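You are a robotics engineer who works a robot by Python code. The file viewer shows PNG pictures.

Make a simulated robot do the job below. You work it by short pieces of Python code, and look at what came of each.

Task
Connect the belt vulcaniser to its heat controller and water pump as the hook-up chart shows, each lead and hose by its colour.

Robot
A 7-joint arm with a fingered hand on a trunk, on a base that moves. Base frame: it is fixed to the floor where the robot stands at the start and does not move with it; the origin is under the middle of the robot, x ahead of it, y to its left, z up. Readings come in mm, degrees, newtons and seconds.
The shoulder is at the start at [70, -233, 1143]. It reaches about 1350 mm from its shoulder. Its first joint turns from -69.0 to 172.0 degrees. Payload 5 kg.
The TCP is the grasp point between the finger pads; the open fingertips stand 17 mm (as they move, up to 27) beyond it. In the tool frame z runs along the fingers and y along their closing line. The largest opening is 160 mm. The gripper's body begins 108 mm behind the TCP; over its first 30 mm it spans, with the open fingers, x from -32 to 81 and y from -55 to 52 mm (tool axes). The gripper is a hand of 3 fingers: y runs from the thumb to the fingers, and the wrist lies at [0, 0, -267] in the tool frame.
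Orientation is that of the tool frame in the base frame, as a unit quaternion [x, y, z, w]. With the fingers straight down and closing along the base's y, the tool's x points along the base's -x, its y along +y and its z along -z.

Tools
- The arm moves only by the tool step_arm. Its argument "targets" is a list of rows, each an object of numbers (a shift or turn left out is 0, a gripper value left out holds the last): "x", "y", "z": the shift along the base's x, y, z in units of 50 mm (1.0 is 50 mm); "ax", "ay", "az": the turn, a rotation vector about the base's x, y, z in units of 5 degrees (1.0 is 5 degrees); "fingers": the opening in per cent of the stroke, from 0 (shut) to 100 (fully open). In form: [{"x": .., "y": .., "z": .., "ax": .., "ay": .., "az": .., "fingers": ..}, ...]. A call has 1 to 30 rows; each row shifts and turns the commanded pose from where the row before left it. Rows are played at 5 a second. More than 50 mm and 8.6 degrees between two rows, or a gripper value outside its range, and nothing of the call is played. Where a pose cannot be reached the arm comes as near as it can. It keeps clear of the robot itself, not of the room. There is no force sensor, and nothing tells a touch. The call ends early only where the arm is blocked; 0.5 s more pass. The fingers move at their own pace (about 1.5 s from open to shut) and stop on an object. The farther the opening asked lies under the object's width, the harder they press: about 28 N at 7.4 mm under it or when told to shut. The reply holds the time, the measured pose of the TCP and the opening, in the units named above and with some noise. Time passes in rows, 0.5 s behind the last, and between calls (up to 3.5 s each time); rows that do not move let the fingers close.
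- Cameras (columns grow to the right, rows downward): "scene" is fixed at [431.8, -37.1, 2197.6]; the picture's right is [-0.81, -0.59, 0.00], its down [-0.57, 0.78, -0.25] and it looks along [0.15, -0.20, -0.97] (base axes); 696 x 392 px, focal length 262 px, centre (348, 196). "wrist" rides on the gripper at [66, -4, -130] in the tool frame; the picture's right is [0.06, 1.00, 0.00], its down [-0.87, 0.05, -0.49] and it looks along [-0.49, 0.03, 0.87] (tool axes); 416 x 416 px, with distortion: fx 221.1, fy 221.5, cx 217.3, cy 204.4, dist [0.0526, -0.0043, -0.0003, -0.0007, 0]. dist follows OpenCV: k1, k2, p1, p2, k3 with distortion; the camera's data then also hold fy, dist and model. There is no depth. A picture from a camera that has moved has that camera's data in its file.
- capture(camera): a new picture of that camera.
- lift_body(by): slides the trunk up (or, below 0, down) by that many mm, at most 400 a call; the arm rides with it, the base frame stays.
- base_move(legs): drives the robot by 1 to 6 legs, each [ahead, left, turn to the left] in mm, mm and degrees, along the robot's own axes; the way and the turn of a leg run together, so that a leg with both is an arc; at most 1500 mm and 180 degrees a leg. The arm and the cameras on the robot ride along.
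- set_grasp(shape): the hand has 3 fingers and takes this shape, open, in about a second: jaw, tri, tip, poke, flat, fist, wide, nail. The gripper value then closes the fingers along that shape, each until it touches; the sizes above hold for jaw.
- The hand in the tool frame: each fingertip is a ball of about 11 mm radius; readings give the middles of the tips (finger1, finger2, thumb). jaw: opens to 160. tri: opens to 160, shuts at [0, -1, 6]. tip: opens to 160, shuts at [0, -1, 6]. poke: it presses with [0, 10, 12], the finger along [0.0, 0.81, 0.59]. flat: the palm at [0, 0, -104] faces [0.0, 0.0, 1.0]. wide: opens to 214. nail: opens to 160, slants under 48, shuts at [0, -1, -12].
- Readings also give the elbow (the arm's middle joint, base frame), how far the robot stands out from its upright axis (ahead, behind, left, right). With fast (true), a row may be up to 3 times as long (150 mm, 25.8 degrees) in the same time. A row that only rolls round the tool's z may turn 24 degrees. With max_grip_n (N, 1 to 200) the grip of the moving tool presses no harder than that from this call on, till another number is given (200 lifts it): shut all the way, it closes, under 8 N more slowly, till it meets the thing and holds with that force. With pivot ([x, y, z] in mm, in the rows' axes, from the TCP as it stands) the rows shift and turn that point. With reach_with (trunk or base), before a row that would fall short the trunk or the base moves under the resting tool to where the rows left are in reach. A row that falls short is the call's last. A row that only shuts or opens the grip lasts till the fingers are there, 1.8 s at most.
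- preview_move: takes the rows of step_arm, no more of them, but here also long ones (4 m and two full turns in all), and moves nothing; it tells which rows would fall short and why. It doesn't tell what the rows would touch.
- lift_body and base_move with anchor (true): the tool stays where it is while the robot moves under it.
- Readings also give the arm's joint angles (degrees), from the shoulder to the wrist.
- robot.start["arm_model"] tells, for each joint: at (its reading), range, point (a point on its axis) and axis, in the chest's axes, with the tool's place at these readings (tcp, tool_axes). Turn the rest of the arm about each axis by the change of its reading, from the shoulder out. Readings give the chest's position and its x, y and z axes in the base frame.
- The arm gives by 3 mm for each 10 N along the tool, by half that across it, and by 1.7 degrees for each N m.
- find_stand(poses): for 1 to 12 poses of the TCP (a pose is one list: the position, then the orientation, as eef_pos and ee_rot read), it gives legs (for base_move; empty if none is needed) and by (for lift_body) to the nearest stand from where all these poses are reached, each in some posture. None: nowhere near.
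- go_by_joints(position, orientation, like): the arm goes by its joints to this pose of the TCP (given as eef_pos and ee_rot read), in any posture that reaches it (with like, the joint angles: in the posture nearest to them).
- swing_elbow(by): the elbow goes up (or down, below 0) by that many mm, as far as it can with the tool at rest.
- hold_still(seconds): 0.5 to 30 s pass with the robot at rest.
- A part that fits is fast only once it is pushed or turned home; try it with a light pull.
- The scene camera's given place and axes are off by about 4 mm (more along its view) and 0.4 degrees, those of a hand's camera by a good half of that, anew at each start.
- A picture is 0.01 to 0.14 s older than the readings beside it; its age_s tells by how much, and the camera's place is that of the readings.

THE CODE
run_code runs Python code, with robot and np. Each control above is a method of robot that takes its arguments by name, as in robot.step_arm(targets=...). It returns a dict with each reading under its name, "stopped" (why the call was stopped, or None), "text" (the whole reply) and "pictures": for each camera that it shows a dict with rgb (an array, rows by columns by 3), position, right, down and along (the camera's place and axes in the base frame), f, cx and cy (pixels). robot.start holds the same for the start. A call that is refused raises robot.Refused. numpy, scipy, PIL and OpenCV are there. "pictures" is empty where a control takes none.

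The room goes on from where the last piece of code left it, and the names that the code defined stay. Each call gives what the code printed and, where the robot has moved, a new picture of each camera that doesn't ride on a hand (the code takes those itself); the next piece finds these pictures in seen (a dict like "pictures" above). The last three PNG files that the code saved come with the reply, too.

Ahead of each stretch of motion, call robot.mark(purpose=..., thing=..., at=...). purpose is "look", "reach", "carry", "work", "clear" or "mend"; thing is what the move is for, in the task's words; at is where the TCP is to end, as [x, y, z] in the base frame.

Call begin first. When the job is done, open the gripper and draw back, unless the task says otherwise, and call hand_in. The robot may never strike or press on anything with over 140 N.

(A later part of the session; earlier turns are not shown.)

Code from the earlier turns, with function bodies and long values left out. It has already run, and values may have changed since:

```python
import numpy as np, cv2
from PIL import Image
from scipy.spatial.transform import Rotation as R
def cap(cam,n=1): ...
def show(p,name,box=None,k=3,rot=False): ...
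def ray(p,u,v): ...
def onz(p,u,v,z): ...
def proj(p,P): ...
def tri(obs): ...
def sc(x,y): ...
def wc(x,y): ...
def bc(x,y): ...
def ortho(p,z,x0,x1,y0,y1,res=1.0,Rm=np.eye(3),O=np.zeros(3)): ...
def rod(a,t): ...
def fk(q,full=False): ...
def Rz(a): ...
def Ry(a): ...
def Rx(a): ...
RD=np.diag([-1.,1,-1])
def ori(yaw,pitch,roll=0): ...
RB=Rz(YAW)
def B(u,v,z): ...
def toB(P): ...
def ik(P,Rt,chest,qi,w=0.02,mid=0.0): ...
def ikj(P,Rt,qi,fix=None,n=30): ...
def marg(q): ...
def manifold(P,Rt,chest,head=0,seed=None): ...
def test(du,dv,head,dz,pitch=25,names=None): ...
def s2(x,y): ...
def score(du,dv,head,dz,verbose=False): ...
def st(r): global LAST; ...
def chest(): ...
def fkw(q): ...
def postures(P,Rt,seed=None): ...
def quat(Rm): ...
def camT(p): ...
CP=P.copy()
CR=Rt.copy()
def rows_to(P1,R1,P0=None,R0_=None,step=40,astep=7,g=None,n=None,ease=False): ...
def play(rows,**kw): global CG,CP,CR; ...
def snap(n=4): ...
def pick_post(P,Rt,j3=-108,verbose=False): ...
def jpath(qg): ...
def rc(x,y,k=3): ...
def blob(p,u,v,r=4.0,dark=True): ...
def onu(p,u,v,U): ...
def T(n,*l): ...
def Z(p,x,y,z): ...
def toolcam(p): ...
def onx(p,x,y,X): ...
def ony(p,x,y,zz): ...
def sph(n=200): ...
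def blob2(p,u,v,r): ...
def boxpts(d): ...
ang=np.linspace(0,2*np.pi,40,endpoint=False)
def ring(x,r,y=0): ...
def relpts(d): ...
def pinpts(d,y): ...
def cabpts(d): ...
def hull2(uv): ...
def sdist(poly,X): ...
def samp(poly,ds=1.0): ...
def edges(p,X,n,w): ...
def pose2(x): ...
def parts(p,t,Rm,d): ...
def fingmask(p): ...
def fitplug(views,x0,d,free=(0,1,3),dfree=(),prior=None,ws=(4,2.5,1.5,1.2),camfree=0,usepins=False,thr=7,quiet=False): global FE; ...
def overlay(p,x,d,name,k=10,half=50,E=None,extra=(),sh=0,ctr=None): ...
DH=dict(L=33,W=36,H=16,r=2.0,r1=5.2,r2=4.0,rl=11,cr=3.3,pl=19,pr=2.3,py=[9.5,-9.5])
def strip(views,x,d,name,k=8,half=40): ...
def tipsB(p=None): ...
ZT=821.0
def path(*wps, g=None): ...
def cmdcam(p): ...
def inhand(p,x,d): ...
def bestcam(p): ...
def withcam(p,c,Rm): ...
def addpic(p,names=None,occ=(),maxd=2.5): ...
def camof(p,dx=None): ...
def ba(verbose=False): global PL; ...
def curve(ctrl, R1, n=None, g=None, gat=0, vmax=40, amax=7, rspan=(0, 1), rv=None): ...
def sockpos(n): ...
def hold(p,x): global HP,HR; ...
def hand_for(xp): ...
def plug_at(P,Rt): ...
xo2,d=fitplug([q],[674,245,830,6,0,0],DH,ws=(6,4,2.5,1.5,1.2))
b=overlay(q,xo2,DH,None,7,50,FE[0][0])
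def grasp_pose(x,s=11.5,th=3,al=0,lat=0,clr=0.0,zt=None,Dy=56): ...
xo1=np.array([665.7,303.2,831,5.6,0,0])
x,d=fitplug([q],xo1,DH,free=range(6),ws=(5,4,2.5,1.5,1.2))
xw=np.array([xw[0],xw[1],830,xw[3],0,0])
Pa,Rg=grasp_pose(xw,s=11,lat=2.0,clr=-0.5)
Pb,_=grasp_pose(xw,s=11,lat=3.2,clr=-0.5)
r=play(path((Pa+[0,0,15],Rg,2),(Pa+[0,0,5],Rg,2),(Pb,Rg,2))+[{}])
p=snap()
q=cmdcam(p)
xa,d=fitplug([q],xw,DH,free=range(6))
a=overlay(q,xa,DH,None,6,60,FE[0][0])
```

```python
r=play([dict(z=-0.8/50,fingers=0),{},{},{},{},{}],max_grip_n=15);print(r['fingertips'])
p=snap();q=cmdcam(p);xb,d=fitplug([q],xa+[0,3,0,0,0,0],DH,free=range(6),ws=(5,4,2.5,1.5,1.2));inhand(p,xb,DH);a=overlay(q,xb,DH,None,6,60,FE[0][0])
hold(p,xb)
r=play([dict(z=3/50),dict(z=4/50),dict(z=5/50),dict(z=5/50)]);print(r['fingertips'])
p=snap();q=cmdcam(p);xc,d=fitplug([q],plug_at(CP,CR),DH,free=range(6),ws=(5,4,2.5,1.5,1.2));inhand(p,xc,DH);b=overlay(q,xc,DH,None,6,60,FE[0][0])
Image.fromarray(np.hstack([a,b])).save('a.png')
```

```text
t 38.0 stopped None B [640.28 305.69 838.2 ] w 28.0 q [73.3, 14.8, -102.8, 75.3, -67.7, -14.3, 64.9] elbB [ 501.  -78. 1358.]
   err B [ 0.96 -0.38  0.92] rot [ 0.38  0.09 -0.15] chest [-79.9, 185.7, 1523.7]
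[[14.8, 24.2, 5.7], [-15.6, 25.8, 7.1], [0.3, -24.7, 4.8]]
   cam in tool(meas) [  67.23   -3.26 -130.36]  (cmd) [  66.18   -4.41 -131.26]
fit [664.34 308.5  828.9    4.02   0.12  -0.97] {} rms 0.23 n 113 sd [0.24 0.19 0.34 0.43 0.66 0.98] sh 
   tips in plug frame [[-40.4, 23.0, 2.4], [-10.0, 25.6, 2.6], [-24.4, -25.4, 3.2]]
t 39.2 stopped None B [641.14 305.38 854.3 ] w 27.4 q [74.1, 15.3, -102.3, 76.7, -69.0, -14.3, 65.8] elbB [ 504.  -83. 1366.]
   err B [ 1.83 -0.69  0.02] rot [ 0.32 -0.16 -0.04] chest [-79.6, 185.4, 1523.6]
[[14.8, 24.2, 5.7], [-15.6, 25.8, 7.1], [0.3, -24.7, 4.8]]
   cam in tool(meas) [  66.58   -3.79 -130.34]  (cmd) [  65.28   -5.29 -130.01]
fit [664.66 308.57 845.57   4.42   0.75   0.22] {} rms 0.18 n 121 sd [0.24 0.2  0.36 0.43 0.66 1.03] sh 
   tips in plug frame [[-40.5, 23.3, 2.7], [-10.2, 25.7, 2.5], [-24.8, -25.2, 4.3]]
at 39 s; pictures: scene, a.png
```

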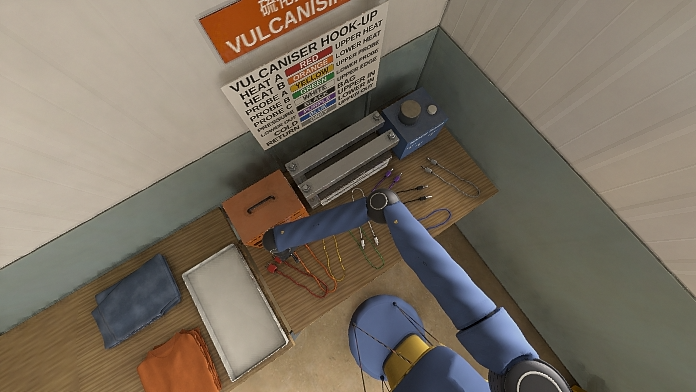

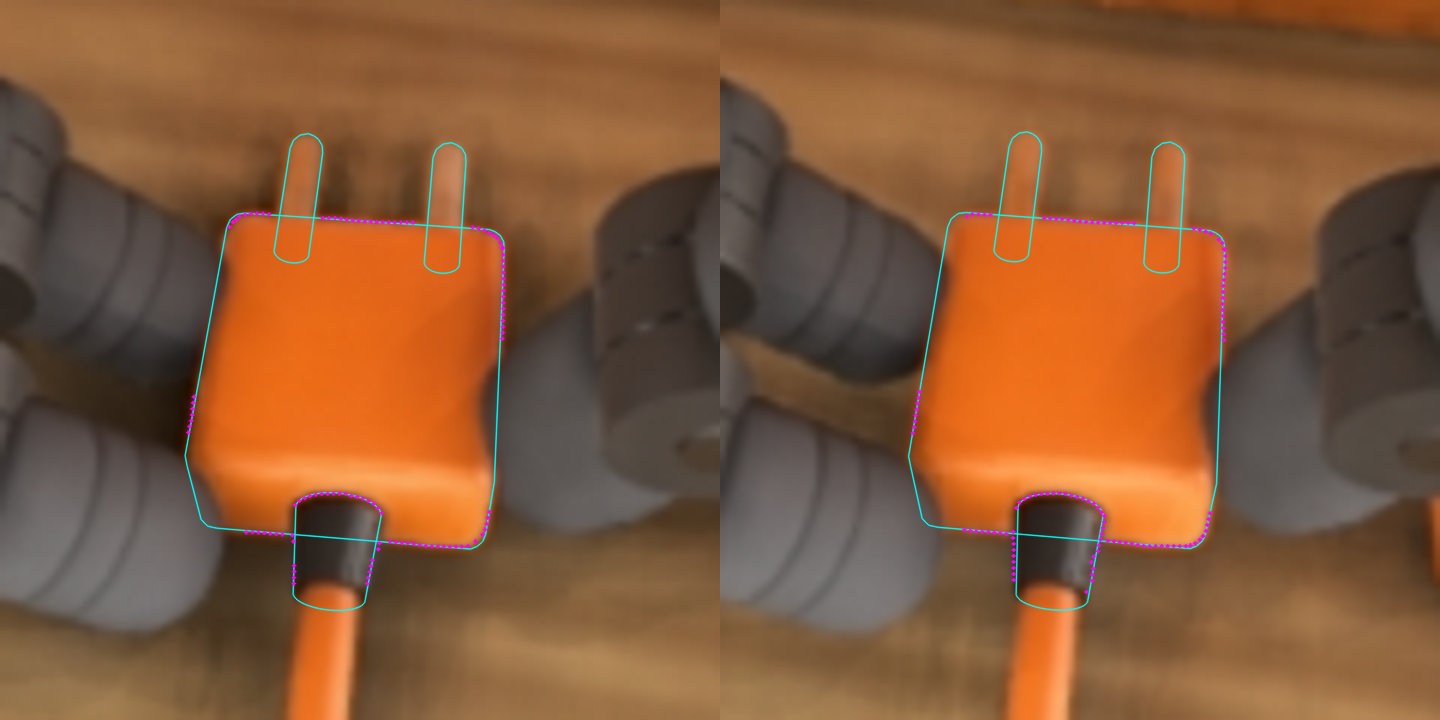

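```python
hold(p,(xc+plug_at(CP,CR))/2)
SK=sockpos('HB');D=DH
Pt,Rt=hand_for([SK[0]-D['pl']-10,SK[1],SK[2],0.17,0,0])
robot.mark(purpose='carry',thing='orange lead, plug to HEAT B',at=(Pt+B(29,0,0)).tolist())
r=play(curve([CP+[0,0,28],Pt+B(-22,0,2),Pt],Rt,vmax=20));print(r['fingertips'])
def look(sock,D,usepins=False,k=8,half=75,prior=None,free=range(6),x0=None,ws=(4,2.5,1.5,1.2),name='a.png',n=6):
    global p,xh,xw
    p=snap(n);q=cmdcam(p)
    xh,d=fitplug([q],plug_at(CP,CR) if x0 is None else x0,D,free=free,ws=ws,usepins=usepins,prior=prior);inhand(p,xh,D)
    E=FE[0][0]
    t,Rm=pose2(xh);pa=parts(q,t,Rm,D)
    addpic(p,occ=[pa['body'],pa['rel'],pa['cab']]+pa['pins']);ba();print('   holes seen',list(p['obs']),p['dx'])
    w=camof(p);cq,Rq=camT(q);cw,Rw=camT(w);M=Rw@Rq.T
    tw=cw+M@(t-cq);e=R.from_matrix(RB.T@M@Rm).as_euler('ZYX',degrees=True);xw=np.r_[toB(tw),e[0],-e[1],e[2]]
    S=sockpos(sock);tip=toB(tw+M@Rm@np.array([D['pl'],0,0]))
    print('   world plug',xw,'tip-sock',tip-S,'face-sock',xw[:3]-S)
    ex=[proj(w,B(*(S+[0,y,0]))+np.stack([0*ang,np.cos(ang),np.sin(ang)],-1)@RB.T*(D['pr']+0.6)) for y in D['py']]
    overlay(q,xh,D,name,k,half,E,extra=ex)
    return tip-S
look('HB',DH)
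```

```text
t 41.5 stopped None B [684.57 192.76 879.5 ] w 25.4 q [76.3, 25.0, -102.2, 80.1, -68.5, -11.5, 63.1] elbB [ 500. -176. 1392.]
   err B [1.6  0.17 0.99] rot [0.13 0.11 0.32] chest [-79.4, 184.0, 1523.7]
[[14.6, 19.1, 3.6], [-14.7, 25.2, 5.9], [-0.5, -23.3, 3.2]]
   cam in tool(meas) [  67.68   -5.59 -129.19]  (cmd) [  65.76   -6.15 -130.22]
fit [707.91 195.88 874.47   5.5    4.96  15.39] {} rms 0.2 n 50 sd [0.52 0.43 0.81 0.92 1.56 2.2 ] sh 
   tips in plug frame [[-38.2, 19.3, -2.0], [-8.7, 22.4, -6.5], [-25.8, -22.5, 9.3]]
plane [738.05  -3.63] chi 0.21
   holes seen ['PC', 'HB2'] [-0.16 -0.04 -0.06  0.01  0.03 -0.01]
   world plug [708.81 195.42 874.7    5.85   4.8   15.61] tip-sock [-9.71  3.91  6.58] face-sock [-28.54   1.98   4.99]
at 41 s; pictures: scene, a.png
```

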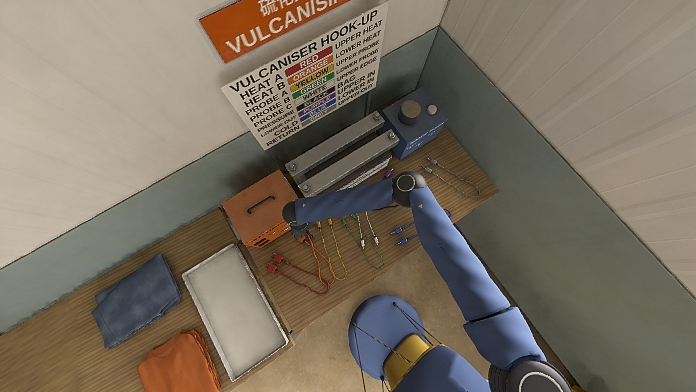

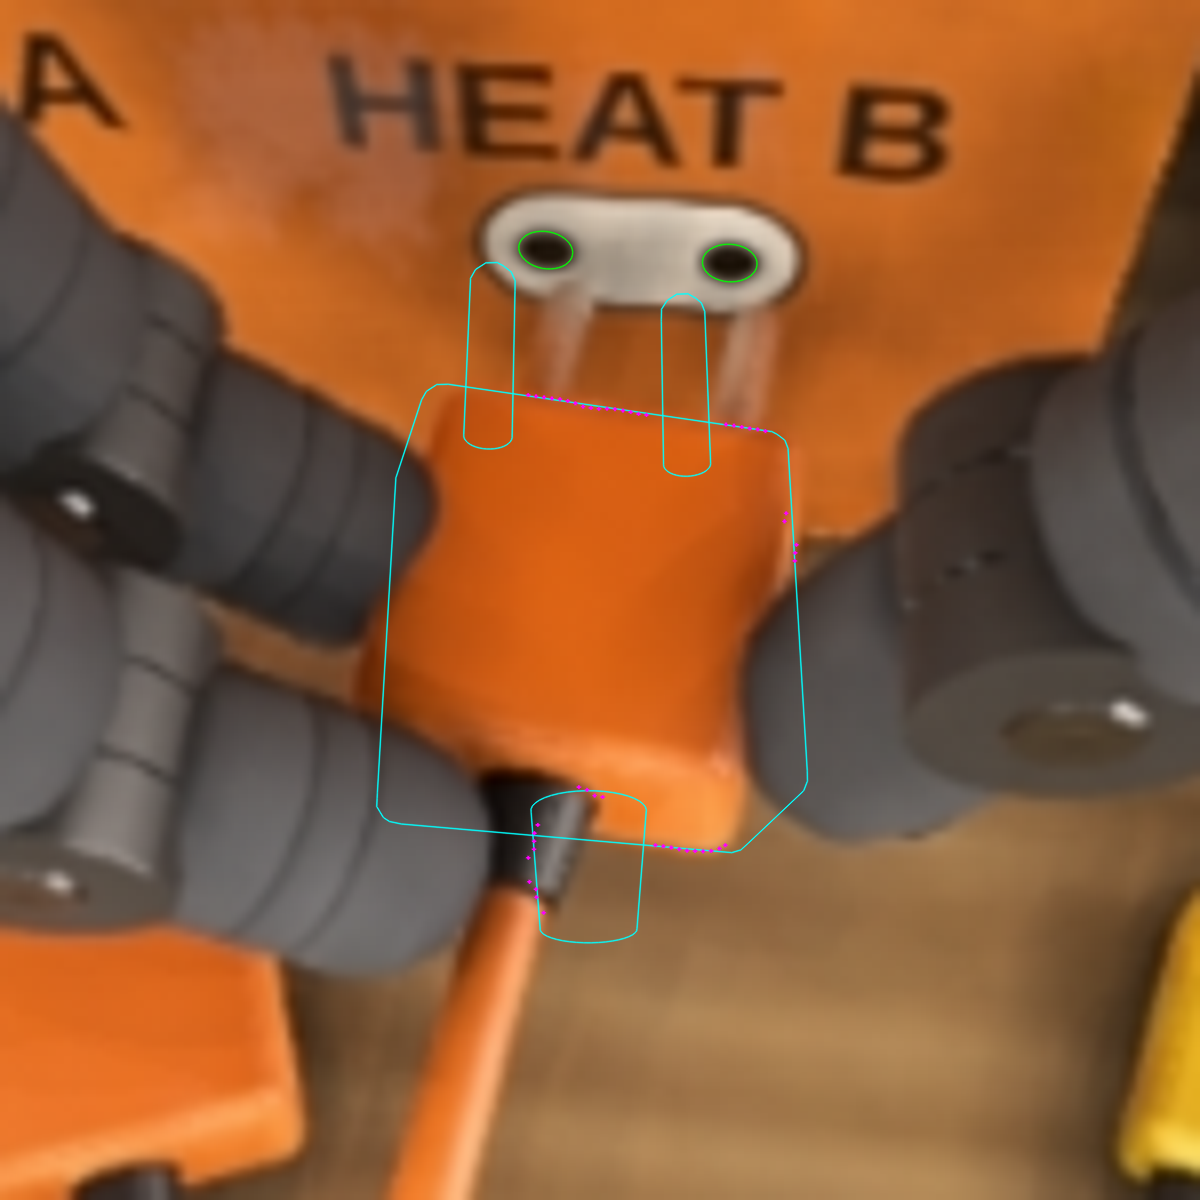

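```python
q=cmdcam(p)
for x0 in ([709,190,870,-10,0,0],[709,190,868,-9,2,-10],[709,190,866,-10,-3,6]):
    x,d=fitplug([q],x0,DH,free=range(6),ws=(5,4,2.5,1.5,1.2),usepins=True);inhand(p,x,DH)
overlay(q,x,DH,'a.png',10,60,FE[0][0])
p2=snap(6);print(np.abs(p2['f32']-p['f32']).mean());show(p2,'w1.png',rot=True)
```

```text
fit [711.93 189.74 868.62 -13.42   6.25  -8.4 ] {} rms 0.22 n 79 sd [0.49 0.2  0.8  0.42 1.46 2.04] sh 
   tips in plug frame [[-46.9, 9.0, 12.4], [-20.4, 23.0, 10.6], [-21.2, -27.3, 5.0]]
fit [711.46 189.82 869.13 -13.38   5.37  -9.07] {} rms 0.22 n 81 sd [0.44 0.21 0.73 0.41 1.39 1.99] sh 
   tips in plug frame [[-46.6, 9.1, 11.2], [-20.1, 23.1, 10.0], [-21.0, -27.1, 3.8]]
fit [711.62 189.83 868.81 -13.3    4.97  -8.75] {} rms 0.22 n 77 sd [0.48 0.21 0.77 0.41 1.55 2.  ] sh 
   tips in plug frame [[-46.8, 9.2, 11.2], [-20.2, 23.1, 10.1], [-21.2, -27.2, 4.2]]
   cam in tool(meas) [  67.68   -5.59 -129.19]  (cmd) [  65.76   -6.15 -130.22]
0.9273168
at 41 s; pictures: a.png, w1.png
```

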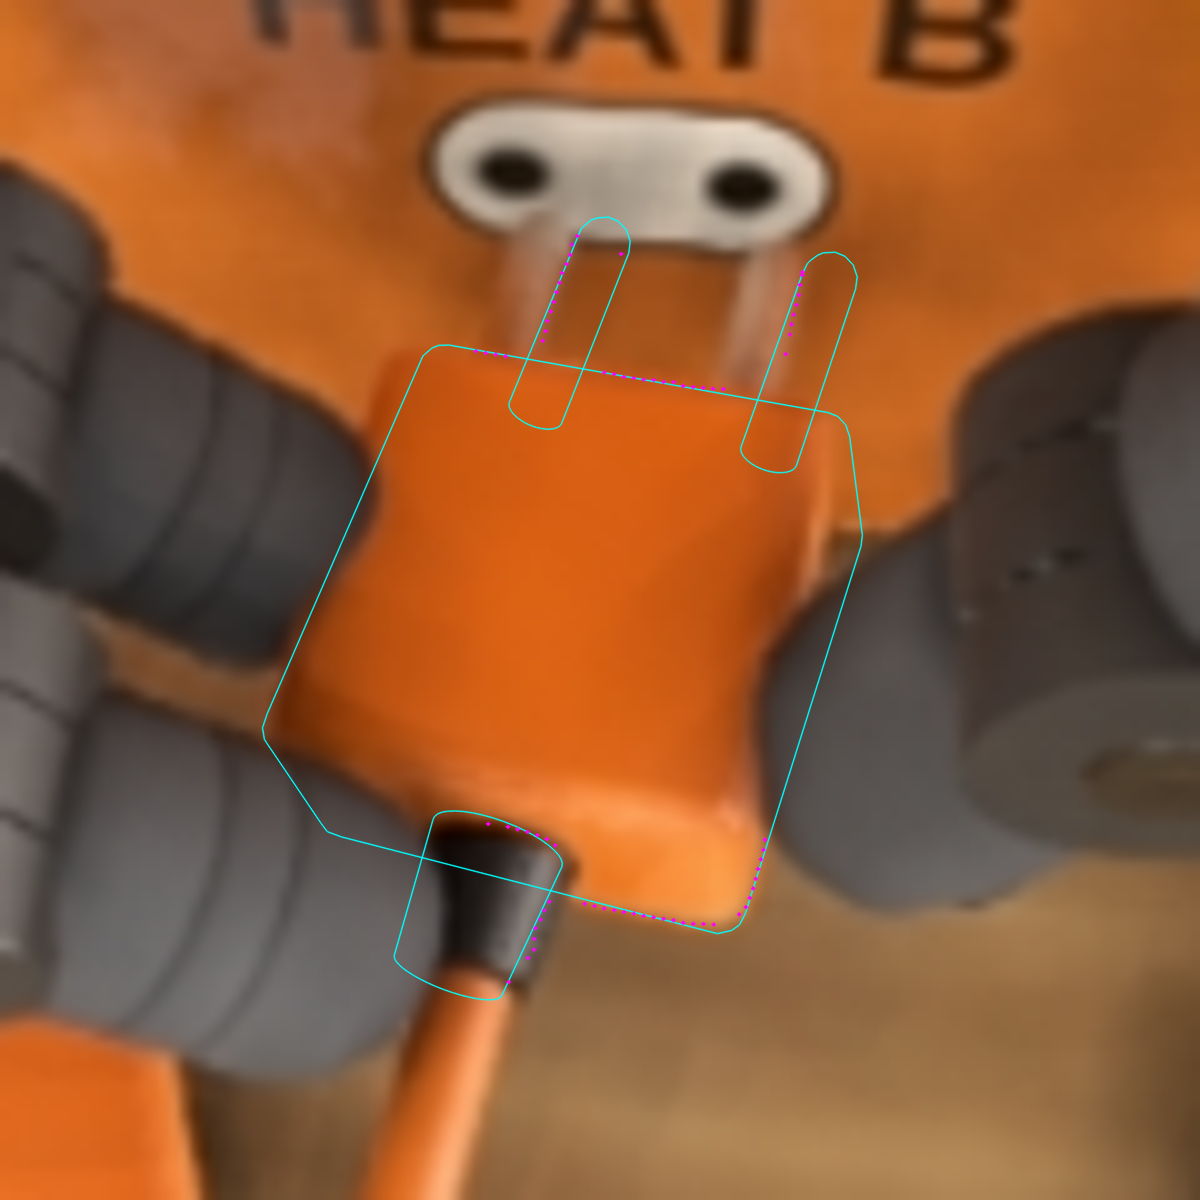

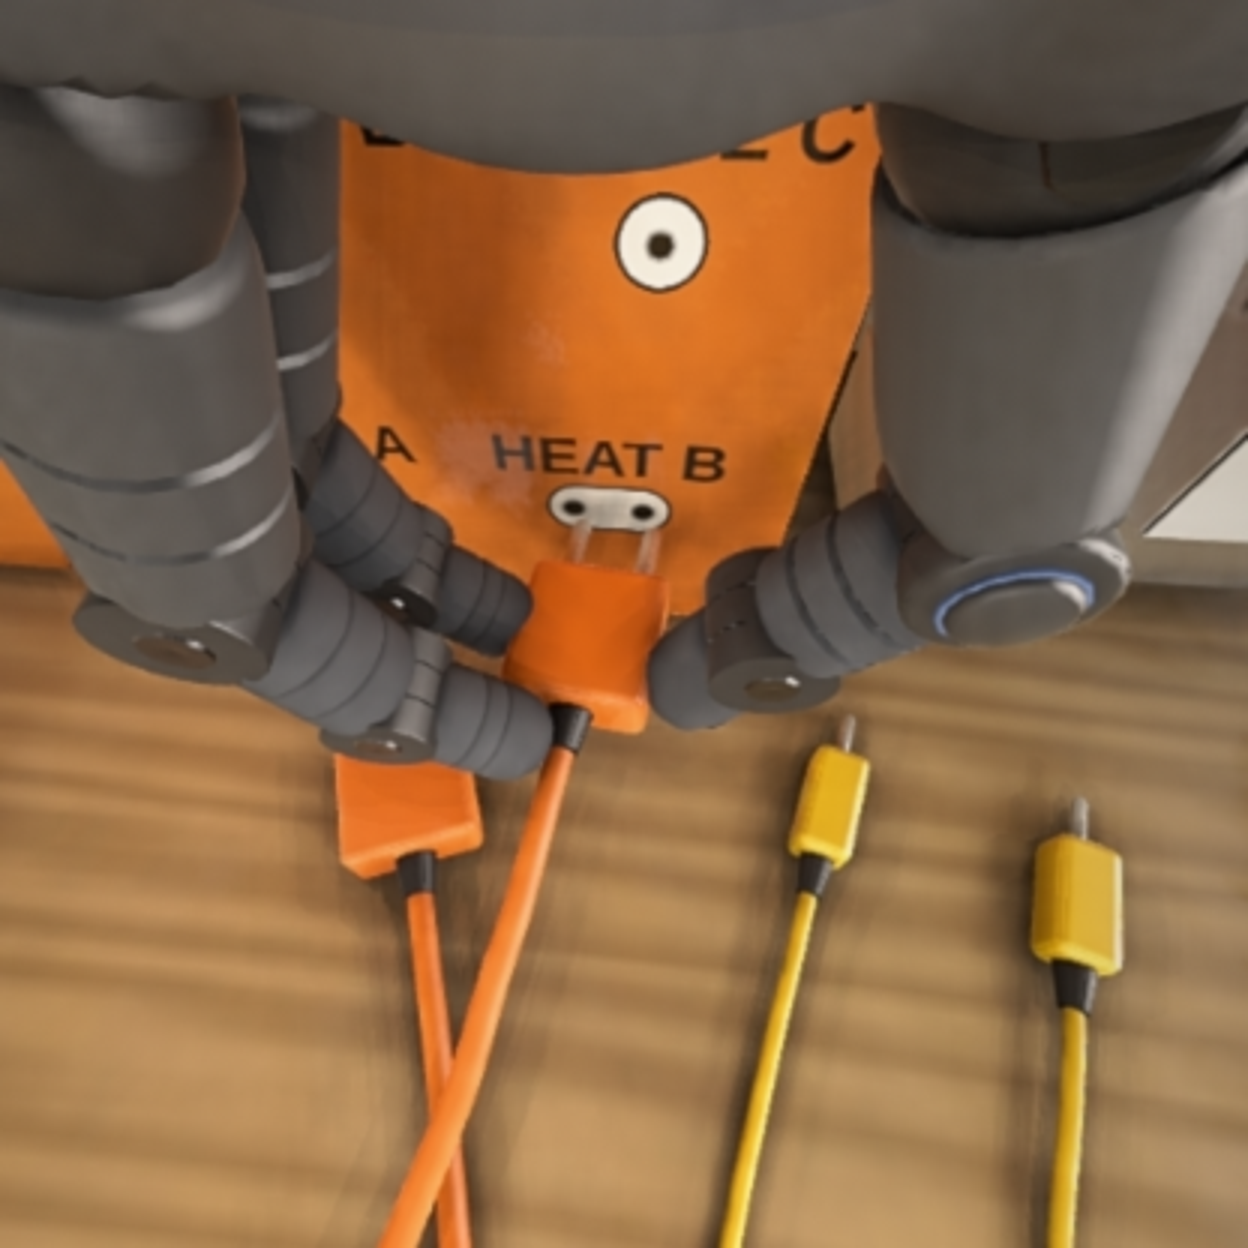

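```python
def zoom(p,ctr,half,k,stretch=False):
    x0,y0=int(ctr[0]-half),int(ctr[1]-half)
    a=p['f32'][y0:y0+2*half,x0:x0+2*half]
    if stretch: a=(a-np.percentile(a,1,axis=(0,1)))/(np.percentile(a,99.5,axis=(0,1))-np.percentile(a,1,axis=(0,1)))*255
    return cv2.resize(a,None,fx=k,fy=k,interpolation=cv2.INTER_CUBIC).clip(0,255).astype(np.uint8)[::-1,::-1]
Image.fromarray(np.hstack([zoom(p,(217,207),48,8),zoom(p2,(217,207),48,8)])).save('a.png')
q=cmdcam(p2)
best=[]
for x0 in ([709,191,870,-8,0,0],[710,192,868,-8,2,-8],[709,192,869,-6,0,-4]):
    x,d=fitplug([q],x0,DH,free=range(6),ws=(2.5,2,1.5,1.2),usepins=False,thr=4);inhand(p,x,DH)
overlay(q,x,DH,'b.png',10,60,FE[0][0])
```

```text
fit [710.87 192.4  870.03  -7.61   4.12  -2.38] {} rms 0.13 n 92 sd [0.39 0.24 0.71 0.42 0.94 1.44] sh 
   tips in plug frame [[-44.6, 12.7, 8.1], [-16.8, 23.6, 5.6], [-22.8, -26.6, 5.7]]
fit [710.84 192.45 870.04  -7.56   4.03  -2.65] {} rms 0.13 n 88 sd [0.39 0.25 0.71 0.43 0.96 1.46] sh 
   tips in plug frame [[-44.6, 12.6, 8.1], [-16.7, 23.6, 5.7], [-22.8, -26.7, 5.5]]
fit [710.86 192.43 870.04  -7.59   4.09  -2.54] {} rms 0.14 n 88 sd [0.39 0.25 0.71 0.43 0.97 1.48] sh 
   tips in plug frame [[-44.6, 12.6, 8.1], [-16.8, 23.6, 5.7], [-22.8, -26.7, 5.6]]
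at 41 s; pictures: a.png, b.png
```

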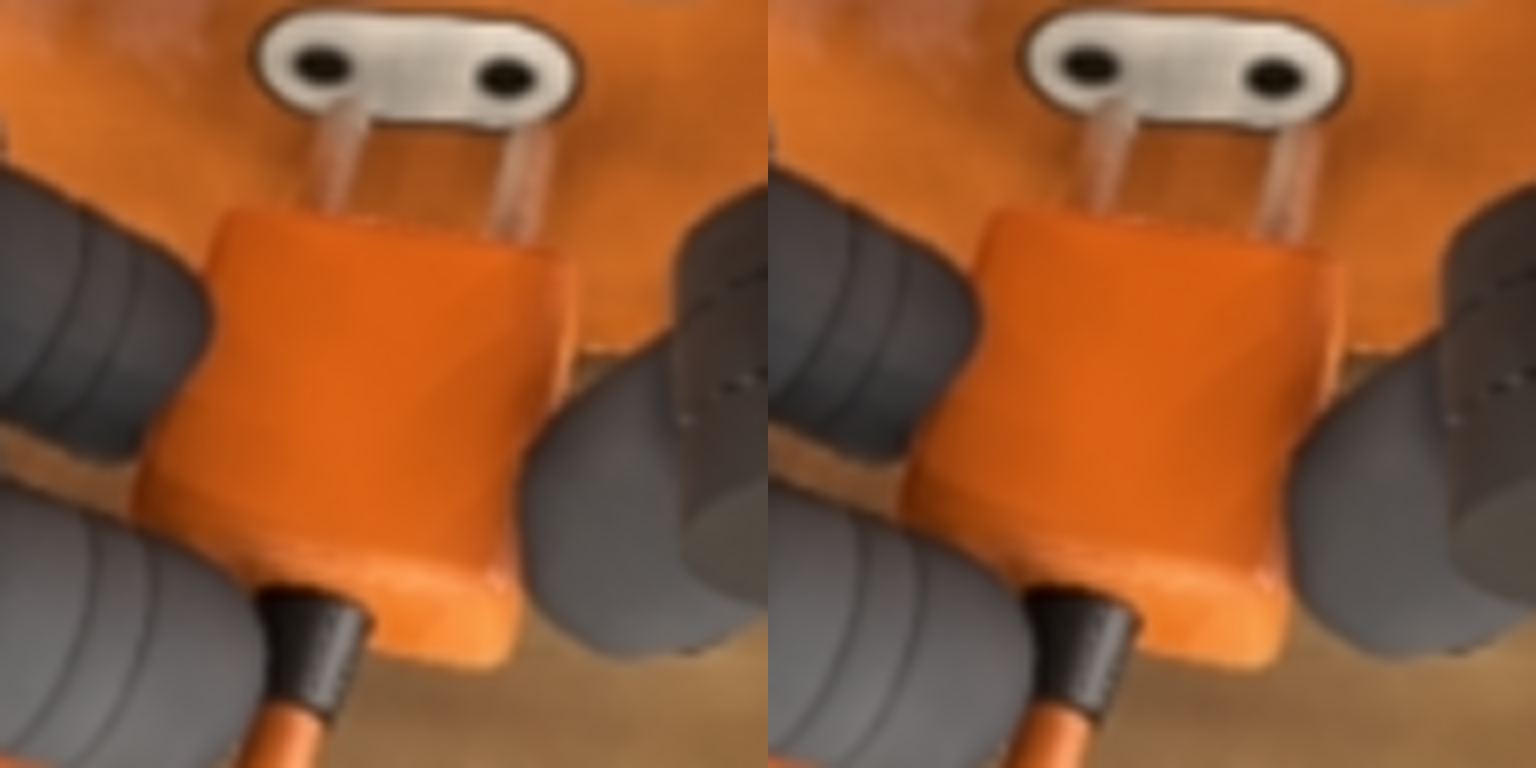

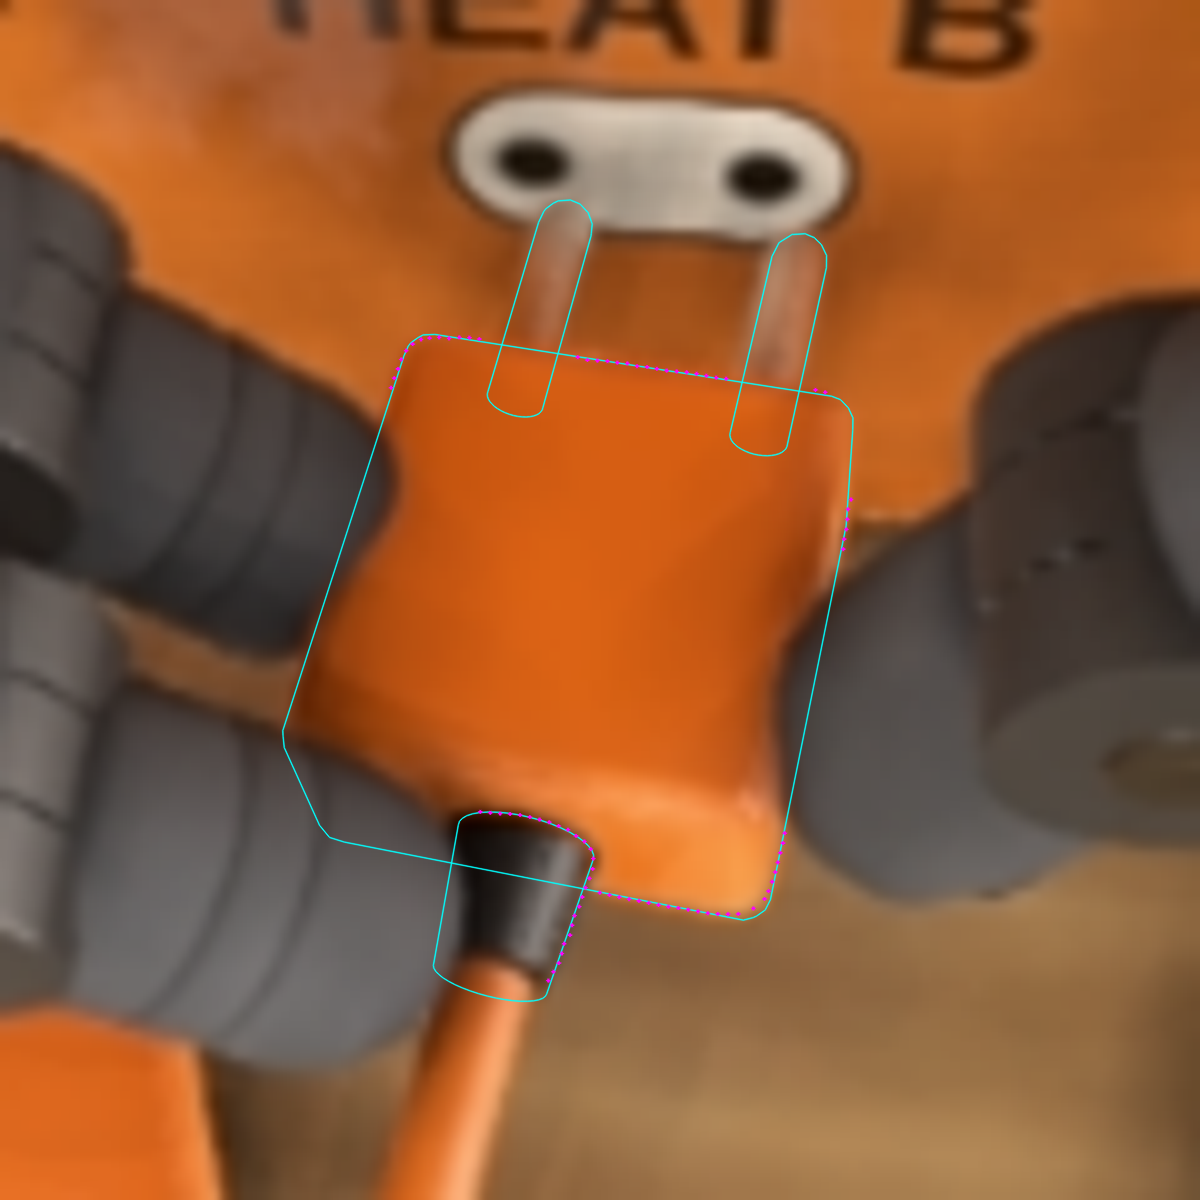

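```python
def worldof(p,xh):
    q=cmdcam(p);w=camof(p);t,Rm=pose2(xh);cq,Rq=camT(q);cw,Rw=camT(w);M=Rw@Rq.T
    tw=cw+M@(t-cq);e=R.from_matrix(RB.T@M@Rm).as_euler('ZYX',degrees=True);return np.r_[toB(tw),e[0],-e[1],e[2]]
def aim(sock,D,gap,pitch=0,yaw=0.2,roll=0,corr=None,dz=0,dv=0):
    # hand pose that puts the pin tip `gap` before the socket; corr = (world - commanded) of the plug
    S=sockpos(sock)+[-gap,dv,dz];ang_=np.array([yaw,pitch,roll],float)
    Rm=Rz(yaw)@Ry(-pitch)@Rx(roll);xp=np.r_[S-Rm@np.array([D['pl'],0,0]),ang_]
    if corr is not None: xp=xp-corr
    return hand_for(xp)
xh=x;xw=worldof(p,xh);print(xw,xw-xh);hold(p,xh)
Pt,Rt=aim('HB',DH,4,pitch=2,corr=(xw-xh)*np.array([1,1,1,0,0,0]))
robot.mark(purpose='carry',thing='orange lead, plug to HEAT B',at=Pt.tolist())
r=play(rows_to(Pt,Rt,n=3));print(r['fingertips'])
def look(sock,D,usepins=False,k=10,half=60,prior=None,free=range(6),x0=None,ws=(2.5,2,1.5,1.2),name='a.png',n=6,thr=4,new=True):
    global p,xh,xw,corr
    if new: p=snap(n)
    q=cmdcam(p)
    xh,d=fitplug([q],plug_at(p['cp'],p['cr']) if x0 is None else x0,D,free=free,ws=ws,usepins=usepins,prior=prior,thr=thr);inhand(p,xh,D)
    print('   moved in hand',xh-plug_at(p['cp'],p['cr']))
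    E=FE[0][0]
    t,Rm=pose2(xh);pa=parts(q,t,Rm,D)
    addpic(p,occ=[pa['body'],pa['rel'],pa['cab']]+pa['pins'])
    if p['obs']: ba()
    print('   holes seen',list(p['obs']),p['dx'])
    w=camof(p);xw=worldof(p,xh);tw,Rw=pose2(xw);corr=(xw-xh)*np.array([1,1,1,0,0,0])
    S=sockpos(sock);tip=toB(tw+Rw@np.array([D['pl'],0,0]))
    print('   world plug',xw,'tip-sock',tip-S,'face-sock',xw[:3]-S)
    ex=[proj(w,B(*(S+[0,y,0]))+np.stack([0*ang,np.cos(ang),np.sin(ang)],-1)@RB.T*(D['pr']+0.6)) for y in D['py']]
    a=overlay(q,xh,D,None,k,half,E,extra=ex)
    c=proj(q,t+Rm@np.array([2,0,0]))[0];hz=half*k//2//14
    b=zoom(p,c,hz,14);b=np.vstack([b,overlay(q,xh,D,None,14,hz,None,extra=ex,ctr=c)])
    b=cv2.resize(b,(int(b.shape[1]*a.shape[0]/b.shape[0]),a.shape[0]))
    Image.fromarray(np.hstack([a,b])).save(name)
look('HB',DH,k=8)
```

```text
[711.77 191.99 870.25  -7.23   3.88  -2.37] [ 0.91 -0.43  0.21  0.36 -0.21  0.18]
t 42.6 stopped None B [686.16 189.4  879.1 ] w 23.4 q [76.3, 26.1, -102.2, 79.4, -66.5, -8.1, 53.8] elbB [ 498. -183. 1395.]
   err B [ 0.03 -0.32  0.95] rot [-0.03 -0.03 -0.15] chest [-79.5, 183.8, 1523.7]
[[14.9, 17.8, 4.8], [-15.0, 25.4, 7.3], [0.0, -21.9, 3.9]]
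   cam in tool(meas) [  66.73   -4.36 -129.47]  (cmd) [  66.82   -4.37 -130.4 ]
fit [713.49 194.59 868.3    0.56   2.34  -1.93] {} rms 0.14 n 88 sd [0.38 0.27 0.77 0.52 1.04 1.5 ] sh 
   tips in plug frame [[-44.6, 10.6, 8.0], [-16.4, 23.1, 5.7], [-23.7, -26.1, 4.8]]
   moved in hand [ 0.04  0.79 -0.54  0.36  0.34 -1.93]
plane [738.22  -3.97] chi 0.21
   holes seen ['PC'] [-0.14  0.03 -0.26  0.01  0.04 -0.  ]
   world plug [713.36 194.03 868.53   0.44   2.32  -1.92] tip-sock [-5.11  0.75 -0.42] face-sock [-24.09   0.61  -1.19]
at 43 s; pictures: scene, a.png
```

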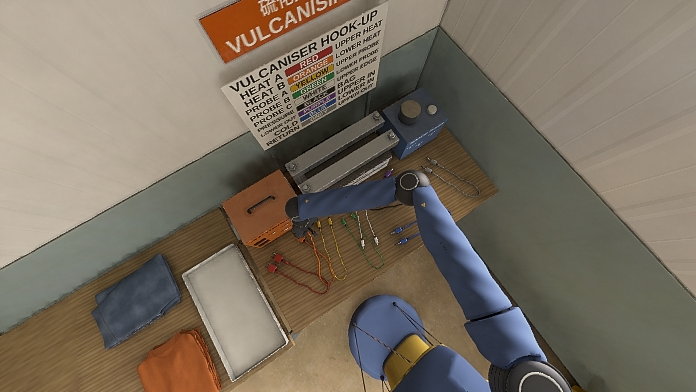

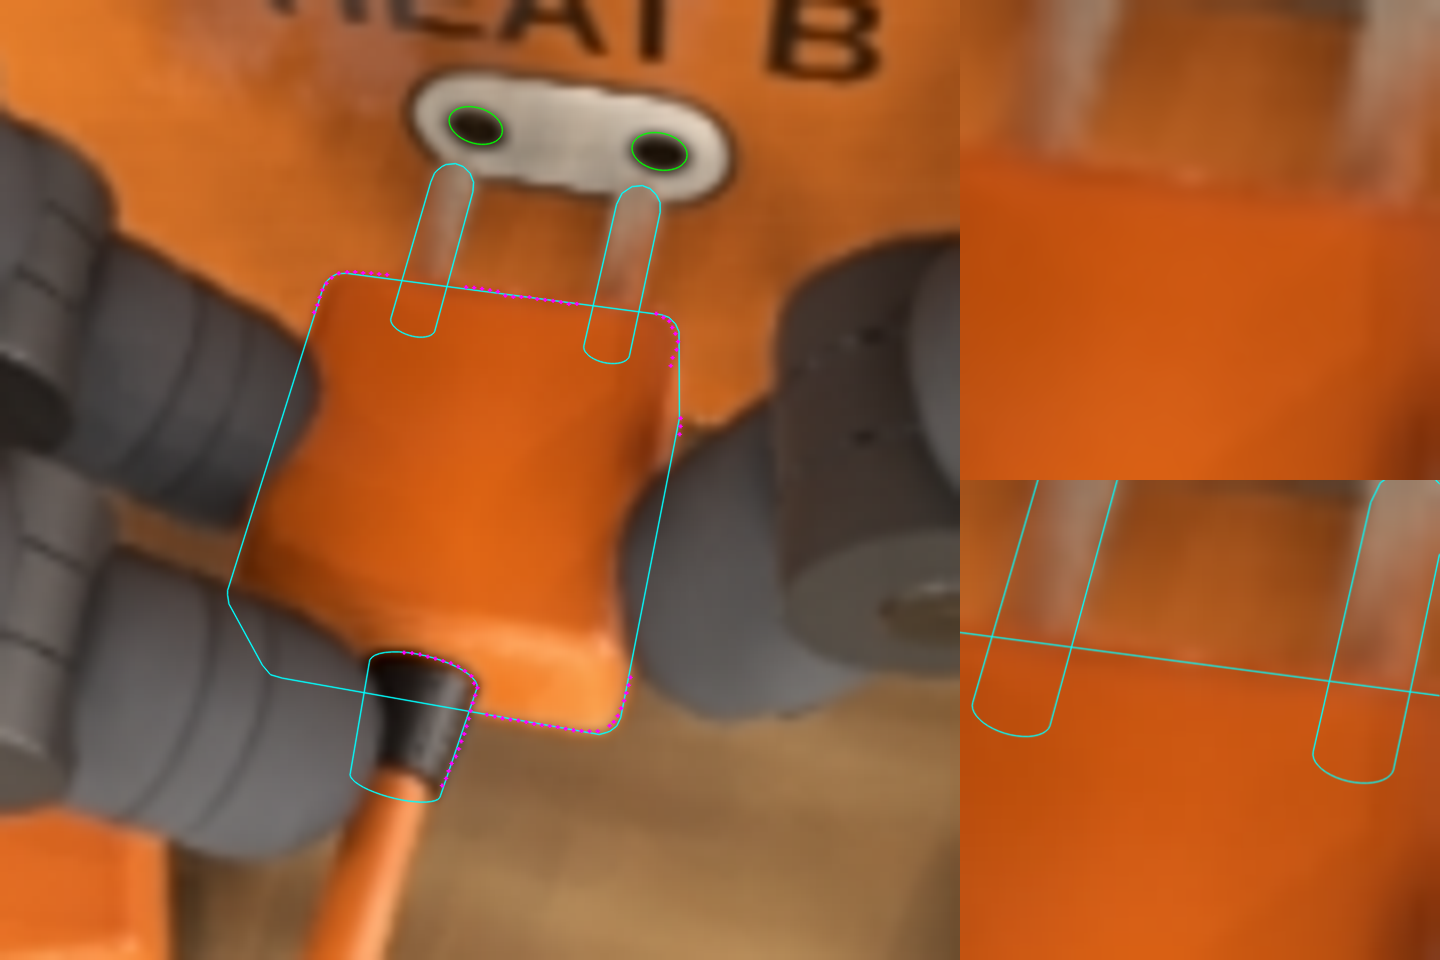

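```python
hold(p,xh+[0,0,0,0,0,0.4])
P1,R1=aim('HB',DH,2.5,pitch=2,corr=corr);P2,R2=aim('HB',DH,-6,pitch=2,corr=corr)
robot.mark(purpose='work',thing='orange lead, plug into HEAT B',at=(P2+B(13,0,0)).tolist())
r=play(path((P1,R1,2),(P2,R2,4)));print(r['fingertips'])
look('HB',DH,k=8)
```

```text
t 44.1 stopped None B [696.04 188.45 878.1 ] w 23.4 q [76.1, 26.4, -101.6, 77.8, -65.6, -6.5, 51.9] elbB [ 496. -187. 1392.]
   err B [-1.22 -0.48 -0.61] rot [ 0.02 -0.07  0.16] chest [-80.7, 183.9, 1524.1]
[[14.9, 17.8, 4.8], [-15.0, 25.4, 7.3], [0.0, -21.9, 3.9]]
   cam in tool(meas) [  65.55   -3.03 -129.77]  (cmd) [  66.97   -3.56 -129.13]
fit [722.97 195.03 872.03   2.8    2.19   1.77] {} rms 0.17 n 86 sd [0.37 0.23 0.62 0.51 0.97 1.28] sh 
   tips in plug frame [[-42.6, 11.6, 4.4], [-13.9, 22.7, 1.6], [-23.4, -26.1, 2.7]]
   moved in hand [-1.62  1.12  3.2   2.6   0.19  1.77]
plane [737.9   -3.53] chi 0.22
   holes seen ['PC'] [ 0.09 -0.43  0.25 -0.03 -0.03 -0.04]
   world plug [722.66 194.58 871.54   2.92   2.29   1.76] tip-sock [4.41 2.02 2.49] face-sock [-14.55   1.06   1.73]
at 44 s; pictures: scene, a.png
```

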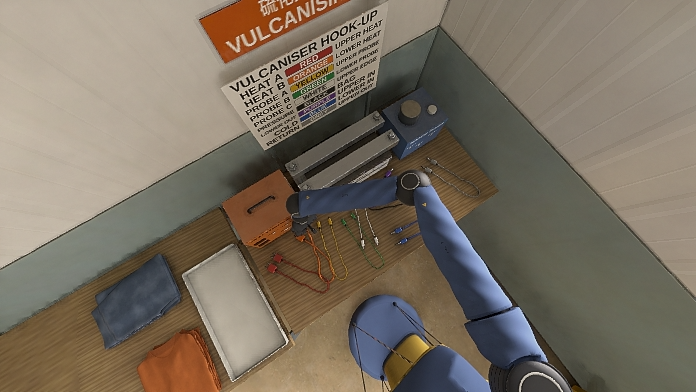

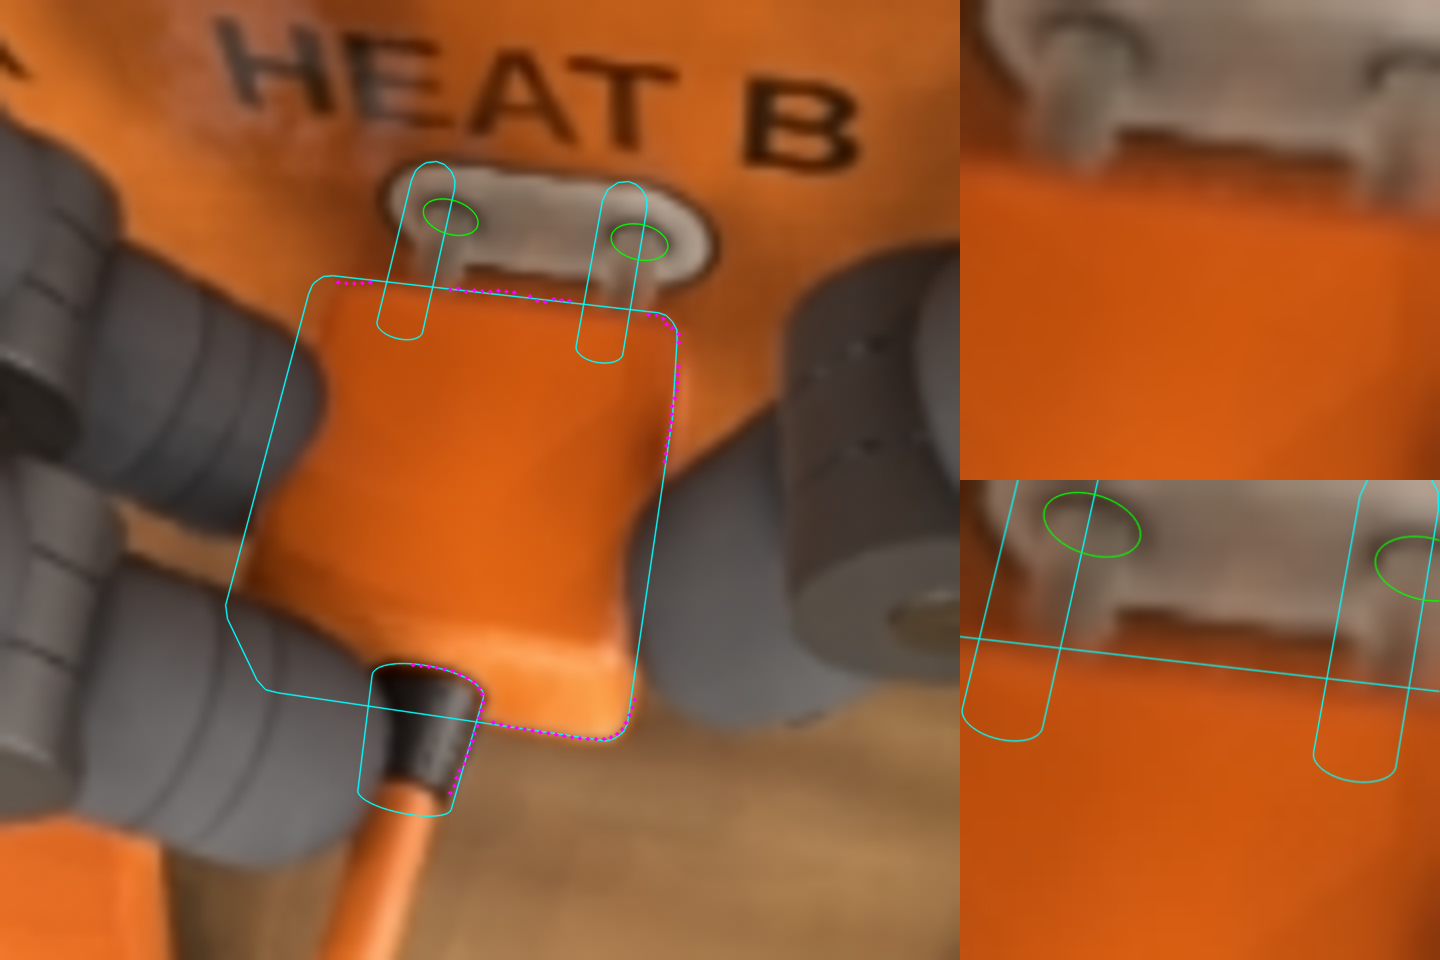

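```python
def pitched(P,Rt,deg,piv):
    # lean the hand back (about the bench's v axis) round the point piv
    M=RB@Ry(-deg)@RB.T;return piv+M@(P-piv),M@Rt
P1=CP+B(8,0,0);R1=CR.copy()
piv=P1+R1@np.array([-7,2,5.]);P2,R2=pitched(P1,R1,3.5,piv);P2=P2+B(4,0,0)
P3=P2+B(4.5,0,0)
r=play(path((P1,R1,3),(P2,R2,3),(P3,R2,3))+[{}]);print(r['fingertips'])
p=snap(6);addpic(p,['PC']);ba();w=camof(p)
S=sockpos('HB')
x,d=fitplug([w],[S[0]-1,S[1],S[2],0.2,0,0],DH,free=(0,),ws=(3,2,1.5),thr=4)
a=overlay(w,x,DH,None,7,50,FE[0][0]);b=zoom(p,proj(w,B(*(x[:3]+[-14.5,0,0])))[0],50,7)
Image.fromarray(np.hstack([a,b])).save('a.png');print('face gap',S[0]-x[0]);show(p,'w1.png',rot=True)
```

```text
t 46.3 stopped None B [707.67 188.27 879.6 ] w 23.4 q [76.0, 26.6, -101.7, 78.1, -64.0, -9.0, 51.3] elbB [ 500. -190. 1390.]
   err B [-5.83 -0.66  1.3 ] rot [-0.05  0.55  0.37] chest [-83.4, 185.2, 1524.0]
[[15.1, 19.4, 5.3], [-15.0, 25.4, 7.3], [0.0, -21.9, 3.9]]
   cam in tool(meas) [  66.54   -2.68 -128.56]  (cmd) [  70.96   -2.78 -130.93]
plane [737.92  -3.64] chi 0.22
fit [737.51 193.55 869.85   0.2    0.     0.  ] {} rms 0.35 n 61 sd [0.16] sh 
face gap -0.2954158445071471
at 46 s; pictures: scene, a.png, w1.png
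```

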